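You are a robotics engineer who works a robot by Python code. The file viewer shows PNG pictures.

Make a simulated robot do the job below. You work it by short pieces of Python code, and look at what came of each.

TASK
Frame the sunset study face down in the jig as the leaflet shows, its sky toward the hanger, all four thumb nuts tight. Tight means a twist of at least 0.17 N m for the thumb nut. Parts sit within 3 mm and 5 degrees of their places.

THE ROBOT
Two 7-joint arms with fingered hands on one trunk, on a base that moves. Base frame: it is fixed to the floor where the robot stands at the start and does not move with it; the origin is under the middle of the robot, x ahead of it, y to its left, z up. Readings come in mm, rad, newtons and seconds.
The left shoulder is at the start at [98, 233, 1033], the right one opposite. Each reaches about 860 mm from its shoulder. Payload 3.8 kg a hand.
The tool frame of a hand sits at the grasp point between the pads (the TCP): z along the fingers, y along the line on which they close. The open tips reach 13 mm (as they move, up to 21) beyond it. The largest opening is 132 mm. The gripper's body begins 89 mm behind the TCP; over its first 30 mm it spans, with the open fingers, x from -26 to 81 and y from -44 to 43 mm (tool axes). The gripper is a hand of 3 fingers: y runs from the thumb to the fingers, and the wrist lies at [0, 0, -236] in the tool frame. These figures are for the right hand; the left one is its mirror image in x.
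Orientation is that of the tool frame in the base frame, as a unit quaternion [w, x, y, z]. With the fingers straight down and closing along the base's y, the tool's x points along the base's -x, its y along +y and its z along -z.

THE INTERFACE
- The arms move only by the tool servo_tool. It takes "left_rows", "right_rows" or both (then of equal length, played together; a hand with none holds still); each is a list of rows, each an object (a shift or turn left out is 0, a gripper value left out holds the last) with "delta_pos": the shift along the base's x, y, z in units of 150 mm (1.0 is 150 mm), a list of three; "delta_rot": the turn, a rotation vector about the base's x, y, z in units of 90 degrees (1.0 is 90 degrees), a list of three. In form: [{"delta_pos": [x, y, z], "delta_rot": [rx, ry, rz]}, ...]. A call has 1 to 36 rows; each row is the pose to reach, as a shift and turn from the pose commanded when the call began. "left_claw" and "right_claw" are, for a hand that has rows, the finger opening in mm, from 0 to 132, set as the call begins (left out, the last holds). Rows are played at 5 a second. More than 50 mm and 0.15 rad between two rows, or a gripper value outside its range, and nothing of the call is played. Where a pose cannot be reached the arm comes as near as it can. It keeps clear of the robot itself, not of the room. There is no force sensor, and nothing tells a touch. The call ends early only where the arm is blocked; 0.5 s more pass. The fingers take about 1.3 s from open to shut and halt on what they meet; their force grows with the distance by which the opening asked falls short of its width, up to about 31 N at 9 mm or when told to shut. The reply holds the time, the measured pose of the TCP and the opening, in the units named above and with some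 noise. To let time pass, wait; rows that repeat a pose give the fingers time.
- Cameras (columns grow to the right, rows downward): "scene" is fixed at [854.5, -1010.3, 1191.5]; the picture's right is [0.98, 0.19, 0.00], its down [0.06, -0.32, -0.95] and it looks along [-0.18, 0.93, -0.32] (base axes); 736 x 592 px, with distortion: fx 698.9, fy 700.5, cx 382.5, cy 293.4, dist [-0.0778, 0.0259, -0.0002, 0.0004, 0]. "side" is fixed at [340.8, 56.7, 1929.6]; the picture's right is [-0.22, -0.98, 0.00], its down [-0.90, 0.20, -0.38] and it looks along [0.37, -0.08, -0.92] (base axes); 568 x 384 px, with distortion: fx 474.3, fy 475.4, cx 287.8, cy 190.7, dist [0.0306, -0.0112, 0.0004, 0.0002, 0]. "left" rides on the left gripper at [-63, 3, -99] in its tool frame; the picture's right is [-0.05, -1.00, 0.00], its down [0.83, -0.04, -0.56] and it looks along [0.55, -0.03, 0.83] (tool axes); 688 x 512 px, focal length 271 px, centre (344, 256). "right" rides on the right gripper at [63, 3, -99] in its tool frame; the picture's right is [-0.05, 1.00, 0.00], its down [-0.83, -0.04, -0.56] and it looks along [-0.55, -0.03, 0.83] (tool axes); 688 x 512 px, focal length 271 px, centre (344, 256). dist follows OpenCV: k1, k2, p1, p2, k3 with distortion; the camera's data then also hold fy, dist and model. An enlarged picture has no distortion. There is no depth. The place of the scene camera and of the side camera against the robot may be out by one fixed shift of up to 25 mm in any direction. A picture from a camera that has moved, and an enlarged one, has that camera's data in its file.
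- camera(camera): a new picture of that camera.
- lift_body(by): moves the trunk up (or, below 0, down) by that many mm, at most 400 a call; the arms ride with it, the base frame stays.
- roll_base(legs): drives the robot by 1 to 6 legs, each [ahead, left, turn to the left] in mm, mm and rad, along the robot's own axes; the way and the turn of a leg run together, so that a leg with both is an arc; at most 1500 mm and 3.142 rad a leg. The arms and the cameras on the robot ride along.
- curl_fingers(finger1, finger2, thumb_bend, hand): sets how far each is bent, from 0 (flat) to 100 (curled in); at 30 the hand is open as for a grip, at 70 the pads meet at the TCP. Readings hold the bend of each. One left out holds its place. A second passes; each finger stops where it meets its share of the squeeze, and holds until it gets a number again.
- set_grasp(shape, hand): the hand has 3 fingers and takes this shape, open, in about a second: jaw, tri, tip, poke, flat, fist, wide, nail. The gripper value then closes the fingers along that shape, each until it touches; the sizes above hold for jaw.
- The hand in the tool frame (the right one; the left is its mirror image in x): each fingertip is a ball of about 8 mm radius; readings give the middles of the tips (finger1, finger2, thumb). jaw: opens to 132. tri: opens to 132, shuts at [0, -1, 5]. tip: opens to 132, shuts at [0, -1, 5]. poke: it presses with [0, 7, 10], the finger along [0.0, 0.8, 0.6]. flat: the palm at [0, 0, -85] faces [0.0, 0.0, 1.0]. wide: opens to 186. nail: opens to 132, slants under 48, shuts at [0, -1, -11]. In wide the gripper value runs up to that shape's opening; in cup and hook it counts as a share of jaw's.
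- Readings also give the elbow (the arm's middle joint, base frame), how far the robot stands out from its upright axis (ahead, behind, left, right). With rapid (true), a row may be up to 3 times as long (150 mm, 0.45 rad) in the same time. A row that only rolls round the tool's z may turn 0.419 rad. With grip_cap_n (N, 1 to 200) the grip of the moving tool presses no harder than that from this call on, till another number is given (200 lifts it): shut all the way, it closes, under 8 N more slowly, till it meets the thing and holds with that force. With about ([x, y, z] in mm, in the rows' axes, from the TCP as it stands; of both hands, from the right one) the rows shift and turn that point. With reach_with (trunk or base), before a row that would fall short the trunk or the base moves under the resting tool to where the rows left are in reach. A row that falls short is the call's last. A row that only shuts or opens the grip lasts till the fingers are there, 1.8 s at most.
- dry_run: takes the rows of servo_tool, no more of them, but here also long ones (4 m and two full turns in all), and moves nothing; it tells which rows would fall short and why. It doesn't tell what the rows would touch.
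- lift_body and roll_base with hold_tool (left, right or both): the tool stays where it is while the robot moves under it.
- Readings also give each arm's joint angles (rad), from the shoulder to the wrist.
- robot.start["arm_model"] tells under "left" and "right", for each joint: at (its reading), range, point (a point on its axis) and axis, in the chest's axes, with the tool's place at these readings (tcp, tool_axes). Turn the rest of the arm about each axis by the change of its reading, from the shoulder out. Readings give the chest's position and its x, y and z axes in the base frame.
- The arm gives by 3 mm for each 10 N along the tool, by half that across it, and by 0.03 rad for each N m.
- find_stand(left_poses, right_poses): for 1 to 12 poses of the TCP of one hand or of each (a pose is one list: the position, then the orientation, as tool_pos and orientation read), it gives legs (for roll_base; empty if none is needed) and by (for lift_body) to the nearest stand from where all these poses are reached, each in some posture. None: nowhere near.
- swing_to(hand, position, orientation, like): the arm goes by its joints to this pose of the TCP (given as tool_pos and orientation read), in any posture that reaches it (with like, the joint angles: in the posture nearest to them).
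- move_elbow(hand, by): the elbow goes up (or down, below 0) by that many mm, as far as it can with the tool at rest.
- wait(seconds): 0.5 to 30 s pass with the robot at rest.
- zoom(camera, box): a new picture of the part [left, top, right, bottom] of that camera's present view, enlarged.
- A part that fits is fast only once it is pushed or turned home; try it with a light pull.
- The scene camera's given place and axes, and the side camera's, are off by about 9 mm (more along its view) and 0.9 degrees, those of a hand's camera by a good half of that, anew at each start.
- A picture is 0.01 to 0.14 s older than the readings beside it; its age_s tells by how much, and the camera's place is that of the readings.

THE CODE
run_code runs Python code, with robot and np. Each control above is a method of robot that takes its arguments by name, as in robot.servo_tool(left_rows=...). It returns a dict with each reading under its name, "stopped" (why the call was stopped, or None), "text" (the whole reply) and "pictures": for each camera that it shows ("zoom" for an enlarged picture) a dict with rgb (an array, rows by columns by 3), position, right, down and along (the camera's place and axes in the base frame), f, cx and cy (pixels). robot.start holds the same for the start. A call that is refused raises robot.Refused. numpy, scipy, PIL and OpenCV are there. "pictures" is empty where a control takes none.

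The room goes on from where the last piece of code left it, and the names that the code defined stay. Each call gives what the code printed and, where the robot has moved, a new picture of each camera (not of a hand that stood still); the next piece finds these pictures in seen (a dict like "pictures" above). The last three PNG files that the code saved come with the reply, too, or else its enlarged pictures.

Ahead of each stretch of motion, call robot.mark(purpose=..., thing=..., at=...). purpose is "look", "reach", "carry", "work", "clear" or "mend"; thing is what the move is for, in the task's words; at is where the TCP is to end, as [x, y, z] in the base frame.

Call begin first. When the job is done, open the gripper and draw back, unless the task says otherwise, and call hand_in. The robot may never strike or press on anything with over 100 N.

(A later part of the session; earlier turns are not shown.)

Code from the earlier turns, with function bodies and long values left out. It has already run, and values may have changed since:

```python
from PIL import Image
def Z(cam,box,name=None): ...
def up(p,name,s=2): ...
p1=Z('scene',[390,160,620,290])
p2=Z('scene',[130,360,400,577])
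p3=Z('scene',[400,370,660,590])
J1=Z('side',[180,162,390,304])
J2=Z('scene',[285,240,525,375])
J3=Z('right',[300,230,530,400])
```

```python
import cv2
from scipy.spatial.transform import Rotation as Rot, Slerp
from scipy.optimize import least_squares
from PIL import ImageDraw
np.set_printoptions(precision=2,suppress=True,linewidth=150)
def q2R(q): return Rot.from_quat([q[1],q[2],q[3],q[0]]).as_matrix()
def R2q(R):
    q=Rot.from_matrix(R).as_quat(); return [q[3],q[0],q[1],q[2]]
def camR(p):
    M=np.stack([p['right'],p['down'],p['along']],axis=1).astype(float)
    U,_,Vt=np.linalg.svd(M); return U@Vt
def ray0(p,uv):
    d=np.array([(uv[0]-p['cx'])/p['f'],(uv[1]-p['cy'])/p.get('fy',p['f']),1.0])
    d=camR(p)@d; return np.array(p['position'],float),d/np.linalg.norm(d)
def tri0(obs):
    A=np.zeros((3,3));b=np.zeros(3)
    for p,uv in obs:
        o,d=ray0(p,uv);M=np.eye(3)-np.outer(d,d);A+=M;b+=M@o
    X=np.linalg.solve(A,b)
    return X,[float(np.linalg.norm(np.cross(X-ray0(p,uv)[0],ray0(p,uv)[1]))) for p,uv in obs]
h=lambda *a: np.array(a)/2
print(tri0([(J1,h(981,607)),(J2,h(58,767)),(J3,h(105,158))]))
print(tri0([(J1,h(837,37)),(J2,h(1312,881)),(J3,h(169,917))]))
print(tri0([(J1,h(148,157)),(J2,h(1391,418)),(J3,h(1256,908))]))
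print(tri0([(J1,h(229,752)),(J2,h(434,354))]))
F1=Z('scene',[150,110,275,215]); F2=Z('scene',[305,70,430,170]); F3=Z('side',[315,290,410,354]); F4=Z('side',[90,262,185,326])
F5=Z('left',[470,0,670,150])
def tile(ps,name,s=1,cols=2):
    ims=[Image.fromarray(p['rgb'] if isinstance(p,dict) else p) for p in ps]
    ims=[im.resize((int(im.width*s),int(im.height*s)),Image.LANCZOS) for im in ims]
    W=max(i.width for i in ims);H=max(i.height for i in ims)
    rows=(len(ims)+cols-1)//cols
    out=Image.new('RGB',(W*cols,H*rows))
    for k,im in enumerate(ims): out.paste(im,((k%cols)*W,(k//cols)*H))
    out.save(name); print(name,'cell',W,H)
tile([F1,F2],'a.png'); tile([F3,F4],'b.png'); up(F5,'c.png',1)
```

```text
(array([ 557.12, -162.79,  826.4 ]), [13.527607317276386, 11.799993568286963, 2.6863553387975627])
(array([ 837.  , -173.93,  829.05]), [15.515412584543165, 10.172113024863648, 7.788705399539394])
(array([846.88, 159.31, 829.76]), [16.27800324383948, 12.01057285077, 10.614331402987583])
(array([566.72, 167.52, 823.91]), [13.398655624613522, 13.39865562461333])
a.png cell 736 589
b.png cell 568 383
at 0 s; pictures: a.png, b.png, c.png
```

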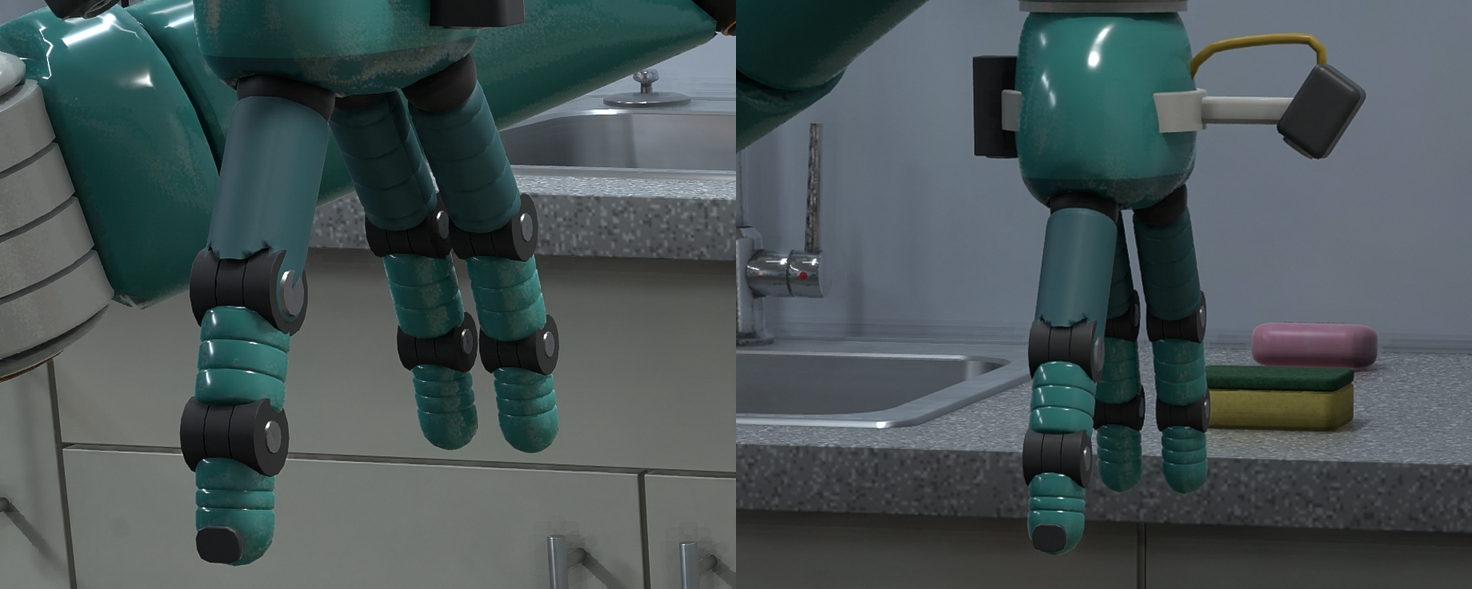

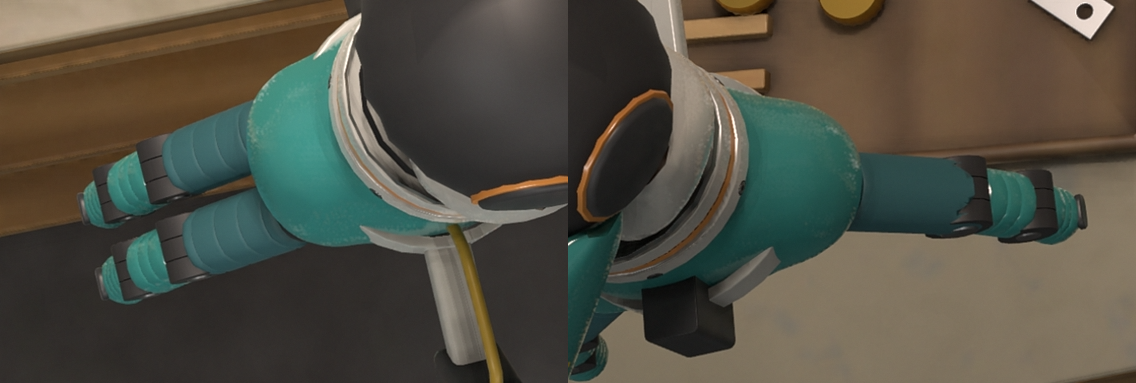

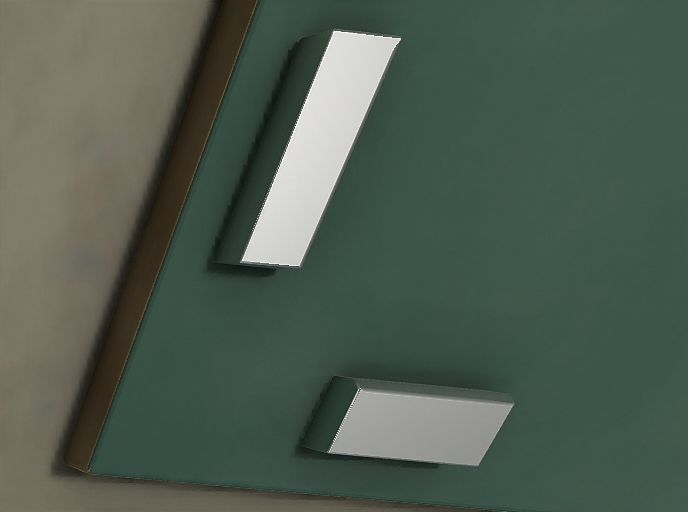

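```python
import time
for i in range(3):
    r=robot.camera(camera='right'); p=r['pictures']['right']; print(p['position'],p['along'].tolist(),list(r.keys()))
print([m for m in dir(robot) if not m.startswith('_')])
qd=[0,0,1,0]
def Rdown(yaw):  # fingers down, tool y at heading yaw (deg)
    a=np.radians(yaw); y=np.array([np.cos(a),np.sin(a),0]); z=np.array([0,0,-1.]); return np.stack([np.cross(y,z),y,z],axis=1)
print(R2q(Rdown(90)))
for poses in ([[800,0,850]+R2q(Rdown(0)),[600,0,850]+R2q(Rdown(0)),[900,-400,840]+R2q(Rdown(0)),[620,-420,840]+R2q(Rdown(0))],
              [[800,0,850]+R2q(Rdown(180)),[600,0,850]+R2q(Rdown(180)),[900,-400,840]+R2q(Rdown(180)),[620,-420,840]+R2q(Rdown(180))]):
    r=robot.find_stand(right_poses=[[float(a) for a in p] for p in poses]); print(r['text'])
```

```text
[ 361.1 -118.2 1128.5] [0.5539, -0.0291, -0.832] ['stopped', 'text', 'taken', 'pictures']
[ 361.1 -118.2 1128.5] [0.5539, -0.0291, -0.832] ['stopped', 'text', 'taken', 'pictures']
[ 361.1 -118.2 1128.5] [0.5539, -0.0291, -0.832] ['stopped', 'text', 'taken', 'pictures']
['Refused', 'start']
[np.float64(0.0), np.float64(3.061616997868383e-17), np.float64(1.0), np.float64(0.0)]
legs: [[225.0, -75.0, 0.0], [0.0, 0.0, 0.524]]
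by: 0.0
legs: [[225.0, -75.0, 0.0], [0.0, 0.0, 0.524]]
by: 0.0
at 0 s; pictures: scene, side
```

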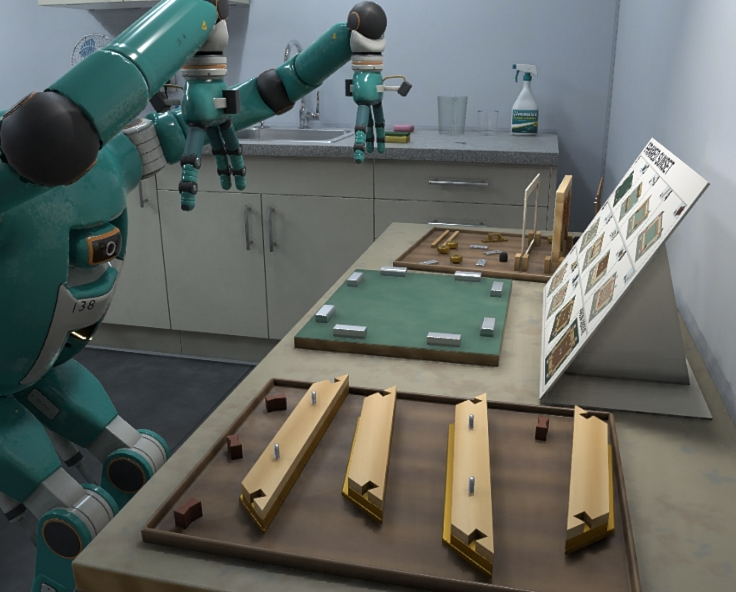

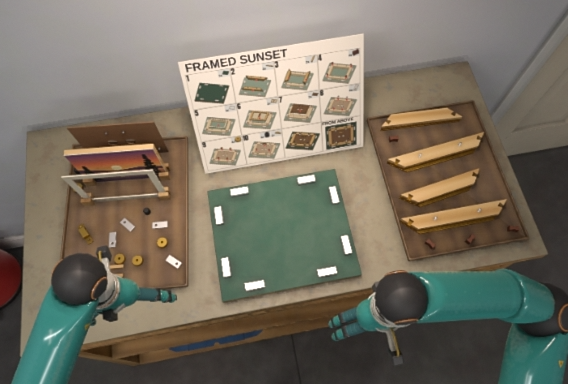

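```python
G1=Z('right',[118,215,233,301]); G2=Z('right',[460,195,582,286]); G3=Z('left',[110,165,235,258]); G4=Z('left',[460,200,575,286])
tile([G1,G2,G3,G4],'a.png')
```

```text
a.png cell 688 512
at 0 s; pictures: a.png
```

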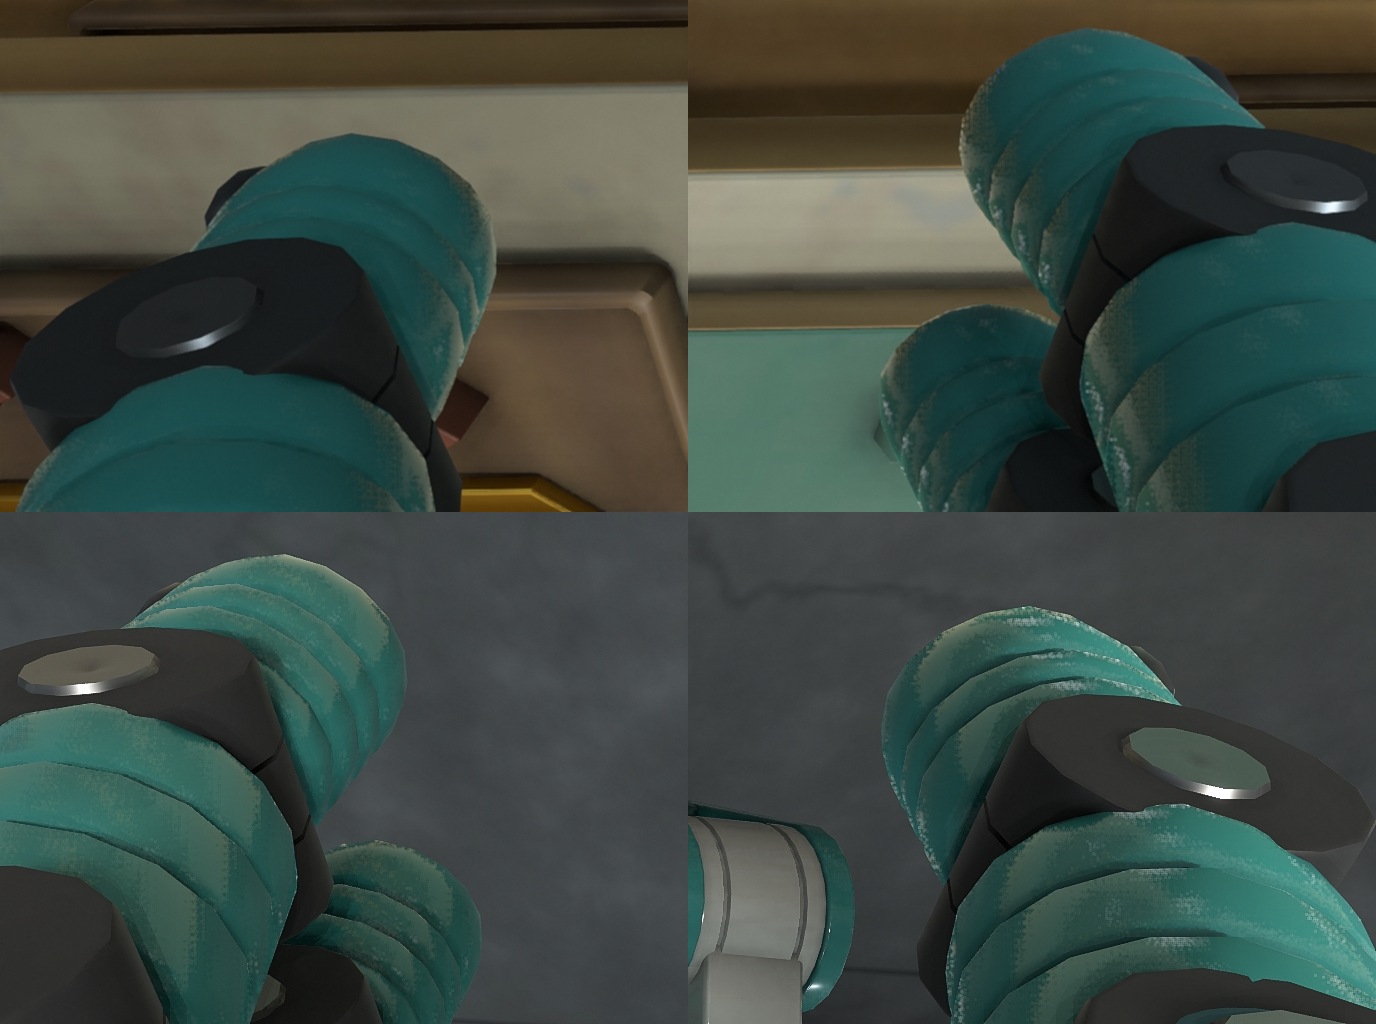

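```python
for p in (J1,F3,F4): p['cam']='side'
for p in (J2,F1,F2): p['cam']='scene'
for p in (J3,G1,G2): p['cam']='right'; p['stop']=0
for p in (F5,G3,G4): p['cam']='left'; p['stop']=0
CAMS=['scene','side','right','left']
CORR={c:np.zeros(6) for c in CAMS}   # translation (camera frame, mm), rotvec (camera frame, rad)
def cpose(p,corr=None):
    c=(corr or CORR)[p['cam']]; R=camR(p)
    return np.array(p['position'],float)+R@c[:3], R@Rot.from_rotvec(c[3:]).as_matrix()
def proj(p,X,corr=None):
    o,R=cpose(p,corr); Y=(np.asarray(X,float)-o)@R
    x=Y[...,0]/Y[...,2]; y=Y[...,1]/Y[...,2]
    if 'dist' in p:
        k1,k2,p1,p2,k3=p['dist']; r2=x*x+y*y; s=1+k1*r2+k2*r2*r2
        x,y=x*s+2*p1*x*y+p2*(r2+2*x*x), y*s+p1*(r2+2*y*y)+2*p2*x*y
    return np.stack([p['f']*x+p['cx'],p.get('fy',p['f'])*y+p['cy']],axis=-1)
def ray(p,uv,corr=None):
    o,R=cpose(p,corr)
    d=np.array([(uv[0]-p['cx'])/p['f'],(uv[1]-p['cy'])/p.get('fy',p['f']),1.0])
    d=R@d; return o,d/np.linalg.norm(d)
def onz(p,uv,z):
    o,d=ray(p,uv); return o+d*(z-o[2])/d[2]
def tri(obs):
    A=np.zeros((3,3));b=np.zeros(3)
    for p,uv in obs:
        o,d=ray(p,uv);M=np.eye(3)-np.outer(d,d);A+=M;b+=M@o
    X=np.linalg.solve(A,b)
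    return X,np.array([float(np.linalg.norm(np.cross(X-ray(p,uv)[0],ray(p,uv)[1]))) for p,uv in obs])
PTS={ # name: (zgroup, obs)
'bNR':('b',[(J1,h(981,607)),(J2,h(58,767)),(J3,h(105,158))]),
'bFR':('b',[(J1,h(837,37)),(J2,h(1312,881)),(J3,h(169,917))]),
'bFL':('b',[(J1,h(148,157)),(J2,h(1391,418)),(J3,h(1256,908))]),
'bNL':('b',[(J1,h(229,752)),(J2,h(434,354)),(F5,(90,473))]),
'N1a':('t',[(J1,h(849,600)),(J2,h(187,632)),(J3,h(378,236))]),
'N1b':('t',[(J1,h(750,618)),(J2,h(242,571)),(J3,h(590,233))]),
'N2a':('t',[(J1,h(458,674)),(J2,h(382,419)),(F5,(479,465))]),
'N2b':('t',[(J1,h(356,694)),(J2,h(426,373)),(F5,(329,452))]),
'F1a':('t',[(J1,h(726,69)),(J2,h(1276,721)),(J3,h(362,933))]),
'F1b':('t',[(J1,h(633,85)),(J2,h(1290,653)),(J3,h(511,932))]),
'F2a':('t',[(J1,h(366,131)),(J2,h(1328,484)),(J3,h(943,928))]),
'F2b':('t',[(J1,h(271,148)),(J2,h(1336,433)),(J3,h(1092,927))]),
'R1a':('t',[(J1,h(929,490)),(J2,h(295,712)),(J3,h(172,385))]),
'R1b':('t',[(J1,h(906,395)),(J2,h(488,730)),(J3,h(180,526))]),
'R2a':('t',[(J1,h(861,218)),(J2,h(869,764)),(J3,h(195,753))]),
'R2b':('t',[(J1,h(839,130)),(J2,h(1070,782)),(J3,h(202,852))]),
'L1a':('t',[(J1,h(235,620)),(J2,h(596,338)),(F5,(241,262))]),
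'L1b':('t',[(J1,h(223,519)),(J2,h(748,346)),(F5,(333,31))]),
'L2a':('t',[(J1,h(196,336)),(J2,h(1047,366))]),
'L2b':('t',[(J1,h(184,244)),(J2,h(1202,375))]),
}
S=robot.start
def tipsW(r,hand):
    return np.array(r[hand+'_tool_pos'])+np.array(r[hand+'_fingertips'])@q2R(r[hand+'_orientation']).T
TR=tipsW(S,'right');TL=tipsW(S,'left')
KNOWN=[(F1,(235,529),TR[2],.7),(F1,(447,420),TR[0],.7),(F1,(529,423),TR[1],.7),(F2,(320,528),TL[2],.7),(F2,(383,470),TL[1],.7),(F2,(449,472),TL[0],.7),
 (F3,(104,203),TR[1],1.2),(F3,(122,279),TR[0],1.2),(F4,(488,217),TL[2],1.2)]
TANG=[(G1,1,134,TR[2],1),(G1,0,496,TR[2],-1),(G2,1,29,TR[0],1),(G2,0,272,TR[0],1),(G2,1,305,TR[1],1),(G2,0,192,TR[1],1),
      (G3,1,43,TL[0],1),(G3,0,407,TL[0],-1),(G3,1,329,TL[1],1),(G3,0,481,TL[1],-1),(G4,1,94,TL[2],1),(G4,0,193,TL[2],1)]
def rayres(p,uv,X,corr):
    o,R=cpose(p,corr); Y=(X-o)@R
    return np.array([Y[0]-Y[2]*(uv[0]-p['cx'])/p['f'],Y[1]-Y[2]*(uv[1]-p['cy'])/p['f']])
def BA(verbose=True):
    names=list(PTS); groups=sorted({PTS[n][0] for n in names if PTS[n][0]})
    X0=[tri(PTS[n][1])[0] for n in names]
    x0=np.concatenate([CORR[c] for c in CAMS]+[np.zeros(3),[8.]]+[[np.mean([X0[i][2] for i,n in enumerate(names) if PTS[n][0]==g]) for g in groups]]+X0)
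    def un(x): return {c:x[6*i:6*i+6] for i,c in enumerate(CAMS)},x[24:27],x[27],dict(zip(groups,x[28:28+len(groups)])),x[28+len(groups):].reshape(-1,3)
    def res(x):
        corr,sh,rb,zg,X=un(x); out=[]
        for c in CAMS:
            if c in('scene','side'):
                R=camR(S['pictures'][c]); out+=list((corr[c][:3]-sh@R)/np.array([5,5,9]))+list(corr[c][3:]/0.01)
            else: out+=list(corr[c][:3]/3)+list(corr[c][3:]/0.006)
        out+=list(sh/12)+[(rb-8)/0.5]
        for i,n in enumerate(names):
            g,obs=PTS[n]
            if g: out.append((X[i,2]-zg[g])/0.1)
            for p,uv in obs: out+=list(rayres(p,uv,X[i],corr)/0.5)
        for p,uv,Xk,s in KNOWN: out+=list(rayres(p,uv,Xk,corr)/s)
        for p,ax,val,Xk,sg in TANG:
            o,R=cpose(p,corr); Y=(Xk-o)@R; t=(val-(p['cx'],p['cy'])[ax])/p['f']
            out.append((sg*(Y[ax]-t*Y[2])/np.hypot(1,t)-rb)/0.7)
        return np.array(out)
    s=least_squares(res,x0,loss='soft_l1',x_scale='jac')
    corr,sh,rb,zg,X=un(s.x); CORR.update({c:corr[c].copy() for c in CAMS})
    if verbose:
        for c in CAMS: print(c,CORR[c][:3],np.degrees(CORR[c][3:]))
        print('shift',sh,'rb',rb,zg,'rms',np.sqrt(np.mean(s.fun**2)))
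        for i,n in enumerate(names): print(n,X[i],np.array([np.linalg.norm(rayres(p,uv,X[i],corr)) for p,uv in PTS[n][1]]))
        print([rayres(p,uv,Xk,corr).round(1).tolist() for p,uv,Xk,s_ in KNOWN]); print(s.fun[-len(TANG):]*.7)
    return dict(zip(names,X))
W=BA()
```

```text
scene [-14.45 -11.88  -0.72] [-0.03 -0.43 -0.06]
side [-6.2   3.75 -7.77] [ 0.55  0.16 -0.1 ]
right [-0.11 -3.93  3.52] [ 0.09 -0.21 -0.32]
left [1.57 7.1  1.67] [-0.11 -0.21  0.03]
shift [-8.84  5.01  8.84] rb 8.023995920595672 {'b': np.float64(838.5709470484085), 't': np.float64(851.1821830101542)} rms 0.5183599002468807
bNR [ 547.31 -162.73  838.57] [0.35 0.11 0.34]
bFR [ 825.51 -171.93  838.56] [0.43 0.17 0.36]
bFL [834.49 156.57 838.57] [0.13 0.18 0.18]
bNL [556.48 164.48 838.59] [0.11 0.45 0.09]
N1a [ 560.65 -105.95  851.18] [0.33 0.31 0.1 ]
N1b [561.96 -62.38 851.18] [0.27 0.11 0.26]
N2a [565.71  63.64 851.17] [0.35 0.26 0.15]
N2b [567.06 107.15 851.18] [0.69 0.74 0.08]
F1a [ 814.9  -113.9   851.19] [0.18 0.14 0.3 ]
F1b [816.15 -69.95 851.18] [0.08 0.29 0.24]
F2a [819.98  55.87 851.18] [0.46 0.14 0.48]
F2b [820.84  99.55 851.19] [0.13 0.2  0.1 ]
R1a [ 599.63 -152.16  851.2 ] [0.11 0.55 0.06]
R1b [ 643.83 -153.85  851.19] [0.29 0.48 0.07]
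R2a [ 729.28 -156.45  851.18] [0.23 0.15 0.24]
R2b [ 773.33 -157.82  851.18] [0.33 0.29 0.14]
L1a [608.44 151.18 851.18] [0.58 0.77 0.44]
L1b [652.34 149.8  851.18] [0.79 0.17 0.44]
L2a [738.34 147.64 851.17] [0.09 0.24]
L2b [782.36 146.03 851.19] [0.44 0.39]
[[0.3, 0.0], [0.2, 0.0], [0.4, -0.1], [0.1, 0.1], [0.1, -0.0], [-0.2, 0.1], [0.0, 0.4], [0.4, 0.7], [-0.5, -0.8]]
[ 0.57  0.46 -1.35  0.22 -0.85  0.15 -0.01 -0.17  0.02 -0.1   0.03  0.26]
at 0 s; pictures: none, as the robot has not moved
```

```python
STOP=[0]
def Z(cam,box,name=None,s=1):
    r=robot.zoom(camera=cam,box=[int(round(b)) for b in box])
    p=r['pictures']['zoom']; p['cam']=cam; p['stop']=STOP[0]
    if name: up(p,name,s)
    return p
SA=p2; SB=p3; SC=p1
for p in (SA,SB,SC): p['cam']='scene'
T1=Z('side',[375,100,505,188],'a.png',2.5); T2=Z('side',[395,165,525,253],'b.png',2.5)
```

```text
at 0 s; pictures: a.png, b.png
```

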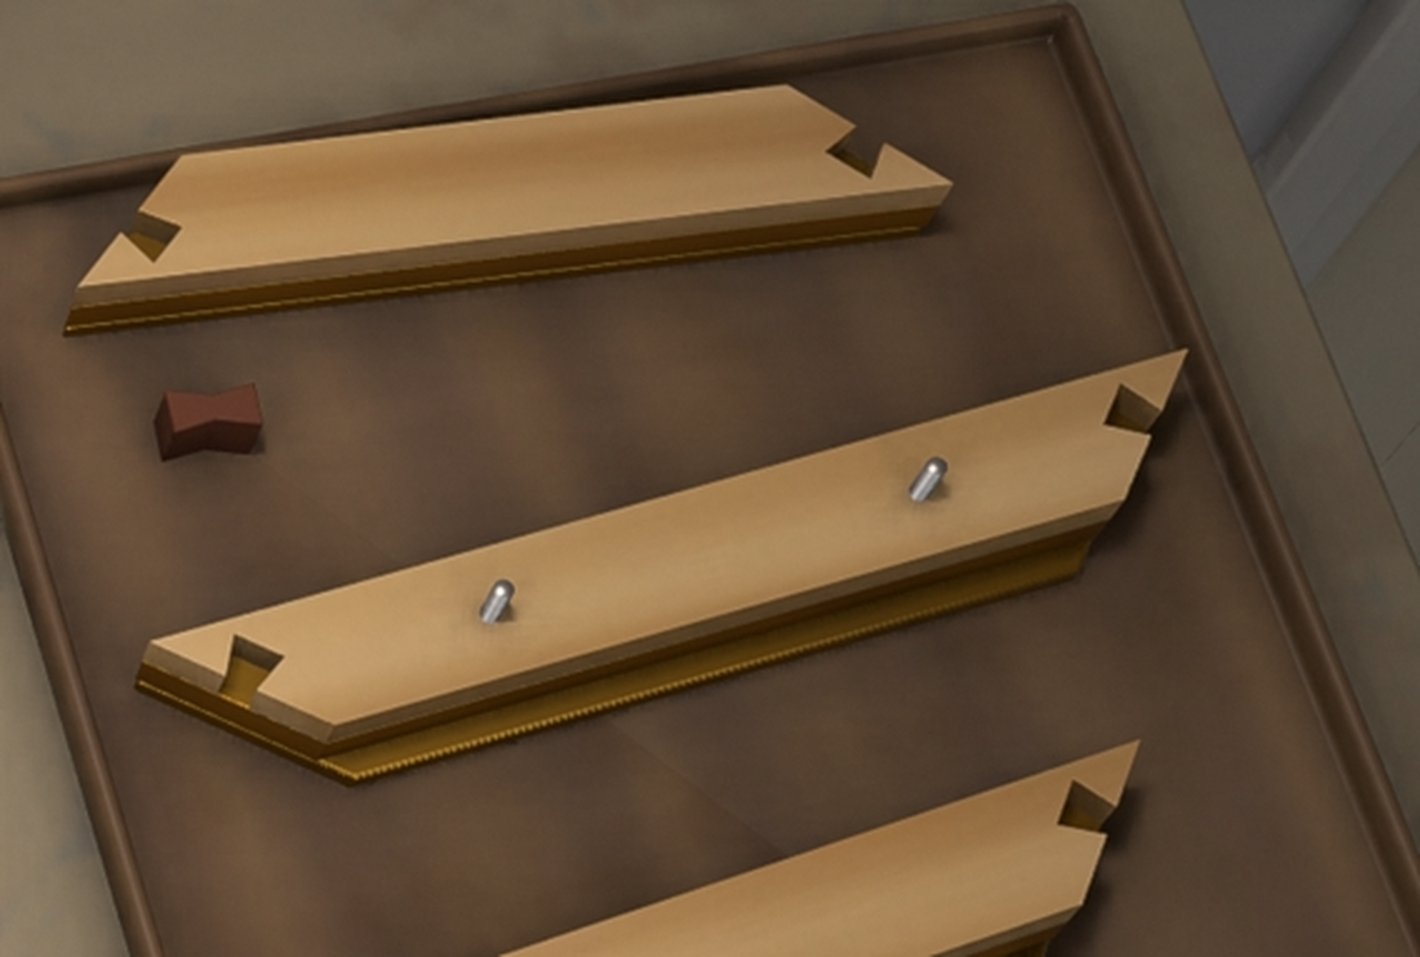

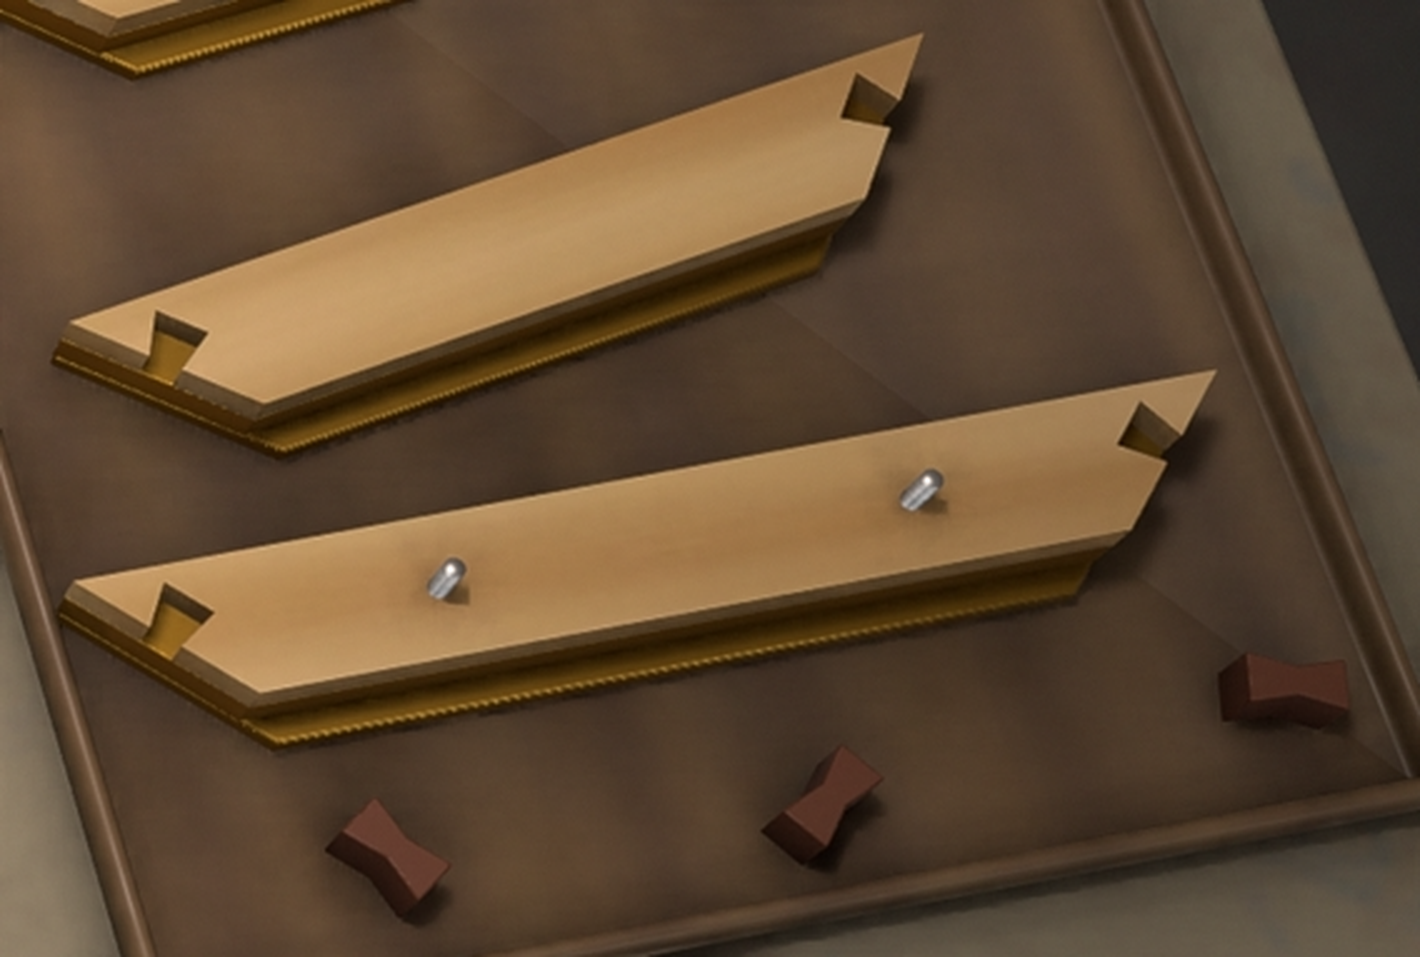

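```python
g=lambda *a: np.array(a)/2.5
PTS.update({
'Ao1':('r',[(SA,h(1191,75)),(T2,g(75,581))]),'Ai1':('r',[(SA,h(1003,125)),(T2,g(260,693))]),
'Ai2':('r',[(SA,h(618,656)),(T2,g(1132,530))]),'Ao2':('r',[(SA,h(730,805)),(T2,g(1217,370))]),
'Bo1':('r',[(SA,h(1444,136)),(T2,g(70,321))]),'Bi1':('r',[(SA,h(1277,199)),(T2,g(263,405))]),
'Bi2':('r',[(SA,h(1188,622)),(T2,g(867,198))]),'Bo2':('r',[(SA,h(1370,746)),(T2,g(924,33))]),
'Co1':('r',[(SB,h(492,119)),(T1,g(151,641))]),'Ci1':('r',[(SB,h(333,184)),(T1,g(333,724))]),
'Ci2':('r',[(SB,h(312,806)),(T1,g(1125,499))]),'Co2':('r',[(SB,h(537,968)),(T1,g(1188,349))]),
'Do1':('r',[(SB,h(960,186)),(T1,g(78,288))]),'Di1':('r',[(SB,h(1131,286)),(T1,g(181,156))]),
'Di2':('r',[(SB,h(1148,753)),(T1,g(788,85))]),'Do2':('r',[(SB,h(923,847)),(T1,g(953,183))]),
'Dbot':(None,[(SB,h(913,977)),(T1,g(924,232))]),
'Cbot':(None,[(SB,h(263,908)),(T1,g(1079,575))]),
'As1':('s',[(SA,h(1006,174)),(T2,g(455,569))]),'As2':('s',[(SA,h(807,457)),(T2,g(932,480))]),
'Cs1':('s',[(SB,h(415,241)),(T1,g(504,590))]),'Cs2':('s',[(SB,h(418,569)),(T1,g(936,468))]),
# keys, top corners
'K1a':('k',[(SA,h(750,192)),(T2,g(417,897))]),'K1b':('k',[(SA,h(850,177)),(T2,g(376,798))]),'K1c':('k',[(SA,h(861,197)),(T2,g(416,845))]),
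})
del PTS['K1a'],PTS['K1b'],PTS['K1c']
W=BA(False)
for c in CAMS: print(c,CORR[c][:3],np.degrees(CORR[c][3:]))
for n in list(PTS)[:4]+list(PTS)[20:]: print(n,W[n],tri(PTS[n][1])[1])
for a in 'ABCD':
    o=W[a+'o1']-W[a+'o2']; i=W[a+'i1']-W[a+'i2']; mo=(W[a+'o1']+W[a+'o2'])/2; mi=(W[a+'i1']+W[a+'i2'])/2
    print(a,'outer',np.linalg.norm(o).round(1),'inner',np.linalg.norm(i).round(1),'w',np.linalg.norm(mo-mi).round(1),'dir',np.degrees(np.arctan2(o[1],o[0])).round(2),np.degrees(np.arctan2(i[1],i[0])).round(2),(mo+mi)/2)
zr=W['Ao1'][2]
print('pocket C',[onz(SB,h(*u),zr)[:2] for u in [(401,869),(443,833),(504,876),(441,899)]])
print('pocket floor', onz(SB,h(401,921),zr-12), onz(SB,h(401,869),zr))
def zat(p,uv,xy):
    o,d=ray(p,uv); t=np.dot(np.array(xy[:2])-o[:2],d[:2])/np.dot(d[:2],d[:2]); return o[2]+t*d[2]
print('floor z',zat(SB,h(401,921),onz(SB,h(401,869),zr)),'tip bottom',zat(SB,h(527,1105),W['Co2']),'lip top',zat(SB,h(308,910),W['Ci2']))
print('stud top',zat(SB,h(418,557),W['Cs2']),'stud base',zat(SB,h(416,637),W['Cs2']))
print('jig bottom',zat(J2,h(1308,951),W['bFR']))
print('block', onz(J2,h(1195,764),838.6),onz(J2,h(1274,768),838.6),onz(J2,h(258,682),838.6),onz(J2,h(188,678),838.6))
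for z in (839,841,843):
    print(z,[onz(SA,h(*u),z)[:2] for u in [(251,814),(303,828),(401,758),(350,739)]],[onz(T2,g(*u),z)[:2] for u in [(1346,660),(1349,703),(1251,697),(1248,654)]])
```

```text
scene [-14.04 -12.59  -1.63] [-0.07 -0.44 -0.09]
side [-2.24  3.4  -7.57] [ 0.53 -0.05 -0.03]
right [-0.01 -4.13  3.98] [ 0.05 -0.16 -0.32]
left [1.6  7.02 1.82] [-0.08 -0.23 -0.01]
bNR [ 547.36 -162.3   838.44] [0.34 0.14 0.26]
bFR [ 825.73 -171.4   838.43] [0.49 0.3  0.43]
bFL [834.87 157.12 838.44] [0.16 0.14 0.18]
bNL [556.63 164.81 838.46] [0.13 0.2  0.07]
Ao1 [ 656.08 -291.1   851.92] [0.14 0.14]
Ai1 [ 622.39 -322.79  851.91] [0.12 0.12]
Ai2 [ 616.84 -524.22  851.92] [0.04 0.04]
Ao2 [ 648.83 -557.86  851.91] [0.06 0.06]
Bo1 [ 716.07 -309.32  851.91] [0.13 0.13]
Bi1 [ 687.36 -345.2   851.92] [0.18 0.18]
Bi2 [ 706.05 -496.37  851.91] [0.22 0.22]
Bo2 [ 742.6  -524.44  851.92] [0.24 0.24]
Co1 [ 816.71 -308.19  851.92] [0.07 0.07]
Ci1 [ 786.68 -343.17  851.91] [0.34 0.34]
Ci2 [ 802.89 -544.4   851.92] [0.01 0.01]
Co2 [ 838.12 -574.3   851.91] [0.06 0.06]
Do1 [ 912.04 -319.45  851.91] [0.06 0.06]
Di1 [ 942.11 -354.85  851.9 ] [0.07 0.07]
Di2 [ 929.23 -506.16  851.92] [0.01 0.01]
Do2 [ 893.87 -535.84  851.91] [0.2 0.2]
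Dbot [ 894.16 -536.51  828.73] [0.06 0.06]
Cbot [ 795.73 -539.26  828.29] [0.29 0.29]
As1 [ 637.15 -369.1   864.65] [0.05 0.05]
As2 [ 634.12 -478.96  864.64] [0.03 0.03]
Cs1 [ 806.04 -387.81  864.65] [0.05 0.05]
Cs2 [ 814.84 -497.17  864.64] [0.03 0.03]
A outer 266.9 inner 201.5 w 32.9 dir 88.44 88.42 [ 636.04 -423.99  851.91]
B outer 216.7 inner 152.3 w 32.9 dir 97.03 97.05 [ 713.02 -418.83  851.91]
C outer 267.0 inner 201.9 w 32.7 dir 94.6 94.61 [ 811.1  -442.52  851.91]
D outer 217.2 inner 151.9 w 32.8 dir 85.2 85.14 [ 919.31 -429.07  851.91]
pocket C [array([ 817.37, -556.35]), array([ 822.91, -546.78]), array([ 832.46, -554.98]), array([ 823.67, -561.98])]
pocket floor [ 817.56 -552.91  839.92] [ 817.37 -556.35  851.92]
floor z 842.6466284271271 tip bottom 827.783449958539 lip top 832.9716922974185
stud top 866.8822958418853 stud base 851.7016208090374
jig bottom 822.2177421043534
block [ 797.68 -111.55  838.6 ] [ 815.21 -110.5   838.6 ] [ 577.27 -103.06  838.6 ] [ 560.3  -103.74  838.6 ]
839 [array([ 567.93, -558.35]), array([ 577.71, -560.05]), array([ 584.9 , -540.02]), array([ 574.42, -536.85])] [array([ 580.92, -565.91]), array([ 571.37, -562.52]), array([ 577.39, -541.84]), array([ 586.97, -545.16])]
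841 [array([ 569.42, -560.83]), array([ 579.14, -562.52]), array([ 586.3 , -542.59]), array([ 575.87, -539.44])] [array([ 580.48, -564.76]), array([ 570.94, -561.38]), array([ 576.95, -540.74]), array([ 586.51, -544.05])]
843 [array([ 570.91, -563.31]), array([ 580.58, -564.99]), array([ 587.7 , -545.17]), array([ 577.33, -542.04])] [array([ 580.03, -563.62]), array([ 570.51, -560.24]), array([ 576.51, -539.64]), array([ 586.05, -542.95])]
at 0 s; pictures: none, as the robot has not moved
```

```python
def und(p,uv):
    if 'dist' not in p: return uv
    K=np.array([[p['f'],0,p['cx']],[0,p['fy'],p['cy']],[0,0,1]])
    x=cv2.undistortPoints(np.array([[uv]],float),K,np.array(p['dist'],float))[0,0]
    return (x[0]*p['f']+p['cx'],x[1]*p['fy']+p['cy'])
P0=S['pictures']
for c in CAMS: P0[c]['cam']=c
def ony(p,uv,y):
    o,d=ray(p,und(p,uv)); return o+d*(y-o[1])/d[1]
print('table edge',onz(P0['scene'],und(P0['scene'],(73,562)),822),onz(P0['scene'],und(P0['scene'],(393,223)),822))
print('knee',ony(P0['scene'],(110,515),-100),ony(P0['scene'],(167,450),100),'chest',ony(P0['scene'],(128,240),0),ony(P0['scene'],(95,335),0))
print('feet',onz(P0['left'],(385,211),30),onz(P0['left'],(432,213),30))
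print('shelf',onz(P0['right'],(222,134),0),onz(P0['right'],(540,129),0))
print('leaflet',ony(P0['scene'],(540,399),-210),tri([(P0['scene'],und(P0['scene'],(540,399))),(P0['side'],und(P0['side'],(359,151)))]),tri([(P0['scene'],und(P0['scene'],(711,183))),(P0['side'],und(P0['side'],(363,33)))]),tri([(P0['scene'],und(P0['scene'],(653,138))),(P0['side'],und(P0['side'],(178,62)))]))
U1=Z('side',[55,115,190,206],'a.png',2.5); U2=Z('side',[65,195,195,283])
up(U2,'b.png',2)
```

```text
table edge [ 506.58 -617.19  822.  ] [542.89 608.68 822.  ]
knee [ 164.91 -100.    440.92] [174.31 100.   455.78] chest [207.82   0.   918.14] [119.29   0.   741.29]
feet [115.16 116.53  30.  ] [116.14 -91.24  30.  ]
shelf [ 522.52 -600.4     0.  ] [564.76 607.74   0.  ]
leaflet [ 880.3  -210.    800.45] (array([ 874.88, -250.78,  819.24]), array([3.76, 3.76])) (array([1029.97, -267.13, 1085.39]), array([0.07, 0.07])) (array([1040.67,  151.28, 1085.49]), array([0.06, 0.06]))
at 0 s; pictures: a.png, b.png
```

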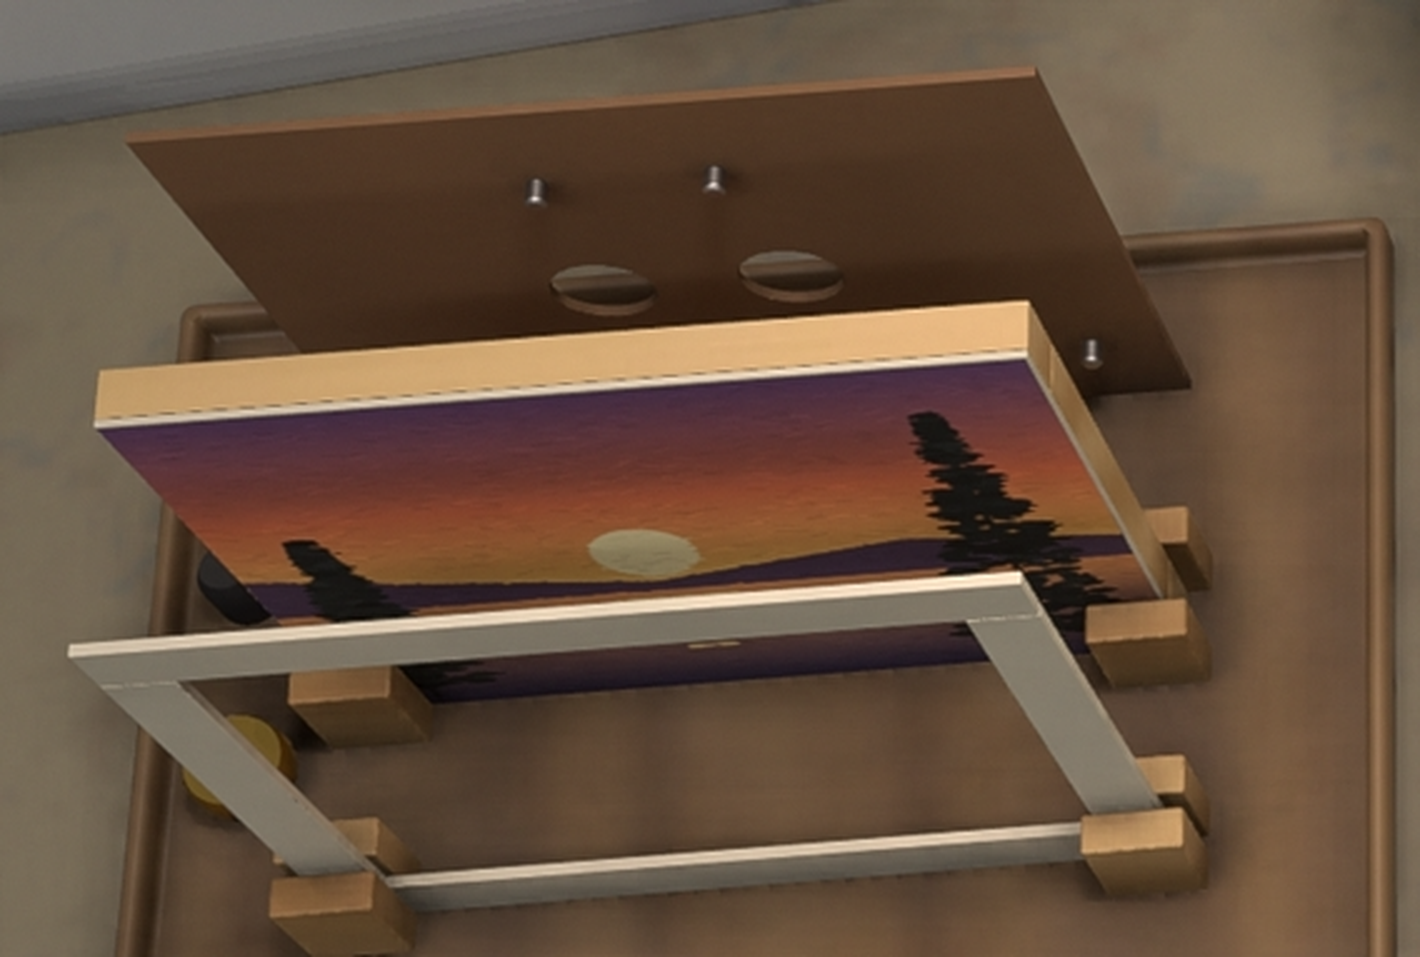

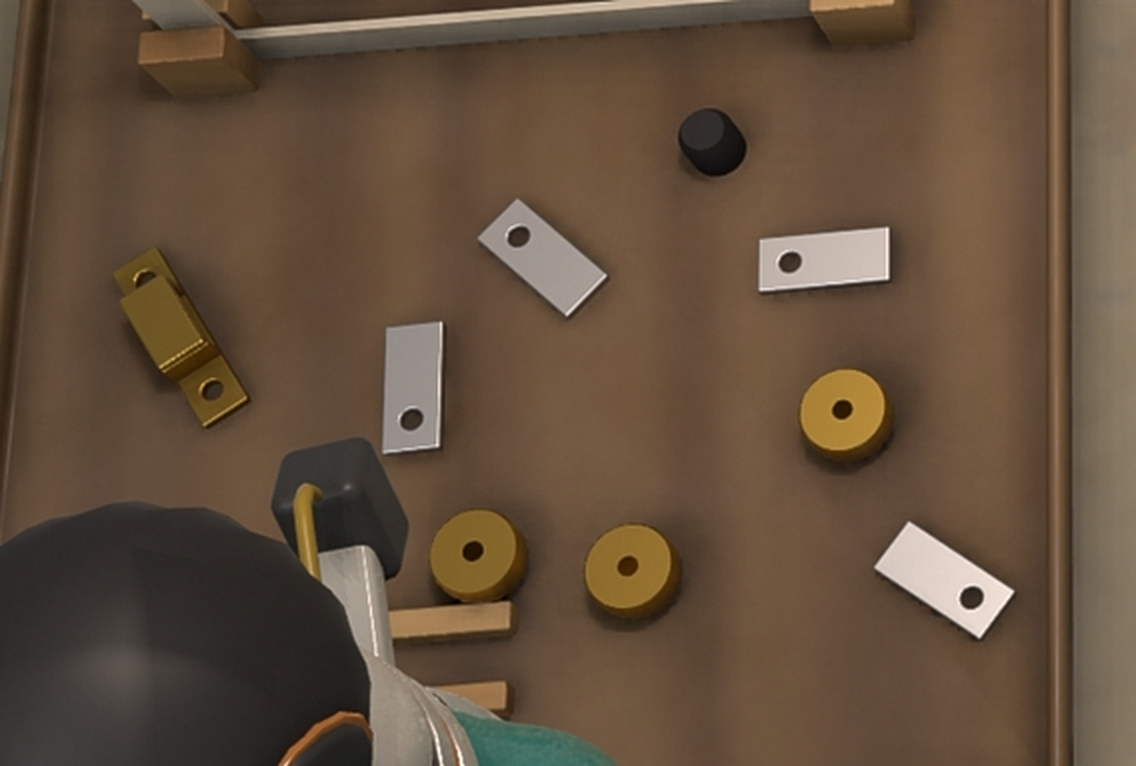

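```python
PTS.update({
'spR':('sp',[(SC,h(858,372)),(U1,g(1021,583))]),'spL':('sp',[(SC,h(948,265)),(U1,g(70,657))]),
'cvRf':('sp',[(SC,h(1058,382)),(U1,g(1027,358))]),'cvRb':('sp',[(SC,h(1108,387)),(U1,g(1028,301))]),
'cvLf':('sp',[(SC,h(1117,274)),(U1,g(96,427))]),'cvLb':('sp',[(SC,h(1163,276)),(U1,g(100,371))]),
'bdR':('bd',[(SC,h(1322,398)),(U1,g(1037,76))]),'bdL':('bd',[(SC,h(1350,286)),(U1,g(130,142))]),
'n1':('n',[(SC,h(419,788)),(U2,h(843,409))]),'n2':('n',[(SC,h(339,730)),(U2,h(627,566))]),'n3':('n',[(SC,h(394,700)),(U2,h(473,551))]),
'c1':('c',[(SC,h(219,831)),(U2,h(971,597))]),'c2':('c',[(SC,h(586,817)),(U2,h(790,262))]),'c3':('c',[(SC,h(676,759)),(U2,h(518,236))]),'c4':('c',[(SC,h(535,724)),(U2,h(411,418))]),
'bump':(None,[(SC,h(721,769)),(U2,h(701,130))]),'hang':(None,[(SC,h(607,687)),(U2,h(211,390))]),
})
W=BA(False)
for c in CAMS: print(c,CORR[c][:3],np.degrees(CORR[c][3:]))
for n in list(PTS)[:4]+list(PTS)[-17:]: print(n,W[n],tri(PTS[n][1])[1])
def onplane(p,uv,X0,n):
    o,d=ray(p,uv); return o+d*np.dot(np.array(X0)-o,n)/np.dot(d,n)
e=W['bdL']-W['bdR']; nb=np.cross(e,[0,0,1]); nb/=np.linalg.norm(nb)
for nm,u in dict(corner=(1190,387),holeL=(603,288),holeR=(791,275),hl=(551,286),hr=(656,291),ht=(598,264),hb=(610,316),pinL=(537,181),pinR=(714,169),pin3=(1092,342)).items(): print(nm,onplane(U1,g(*u),W['bdR'],nb))
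e=W['spL']-W['spR']; ns=np.cross(e,[0,0,1]); ns/=np.linalg.norm(ns)
for u in [(968,620),(1038,615),(178,682),(1083,833),(1083,858)]: print(onplane(U1,g(*u),W['spR'],ns))
print('rack top',tri([(SC,h(793,788)),(U1,g(1185,843))]),tri([(SC,h(984,805)),(U1,g(1190,636))]))
V1=Z('scene',[560,160,683,258],'a.png',1.3); V2=Z('side',[285,115,365,169]); V3=Z('right',[275,388,345,450]); tile([V2,V3],'b.png',1.2)
```

```text
scene [-15.5  -12.68  -0.1 ] [-0.06 -0.38 -0.12]
side [-2.4   1.06 -7.39] [ 0.39 -0.04 -0.02]
right [-0.12 -4.07  3.87] [ 0.07 -0.13 -0.32]
left [1.59 7.02 1.76] [-0.12 -0.23  0.02]
bNR [ 547.09 -162.16  838.74] [0.22 0.09 0.24]
bFR [ 825.04 -171.15  838.73] [0.49 0.35 0.41]
bFL [834.38 157.14 838.74] [0.24 0.29 0.2 ]
bNL [556.46 164.91 838.76] [0.06 0.06 0.08]
spR [847.86 256.78 976.07] [0.23 0.23]
spL [874.88 454.26 976.06] [0.42 0.42]
cvRf [902.04 249.78 976.07] [0.36 0.36]
cvRb [915.68 247.97 976.06] [0.02 0.02]
cvLf [928.01 446.79 976.07] [0.21 0.21]
cvLb [941.92 445.46 976.07] [0.03 0.03]
bdR [971.97 239.93 976.12] [0.29 0.29]
bdL [998.23 436.82 976.12] [0.05 0.05]
n1 [726.11 282.65 840.73] [0.2 0.2]
n2 [694.76 344.81 840.73] [0.15 0.15]
n3 [708.02 385.17 840.74] [0.07 0.07]
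c1 [668.97 256.89 830.91] [0.16 0.16]
c2 [775.84 294.3  830.9 ] [0.02 0.02]
c3 [799.93 368.17 830.89] [0.29 0.29]
c4 [752.89 401.7  830.9 ] [0.21 0.21]
bump [815.21 311.72 843.44] [0.22 0.22]
hang [773.14 455.34 830.79] [0.14 0.14]
corner [972.04 240.39 827.47]
holeL [988.08 360.66 897.43]
holeR [982.29 317.29 896.91]
hl [989.55 371.75 900.15]
hr [986.58 349.45 894.19]
ht [987.73 358.08 908.6 ]
hb [988.45 363.47 884.1 ]
pinL [987.82 358.73 947.17]
pinR [982.59 319.51 946.68]
pin3 [974.37 257.92 853.96]
[849.94 271.99 960.82]
[847.92 257.21 960.72]
[872.76 438.78 959.24]
[850.62 276.95 842.58]
[851.12 280.63 827.73]
rack top (array([836.98, 251.48, 855.19]), array([0.03, 0.03])) (array([890.51, 244.05, 854.9 ]), array([0.49, 0.49]))
b.png cell 825 614
at 0 s; pictures: a.png, b.png
```

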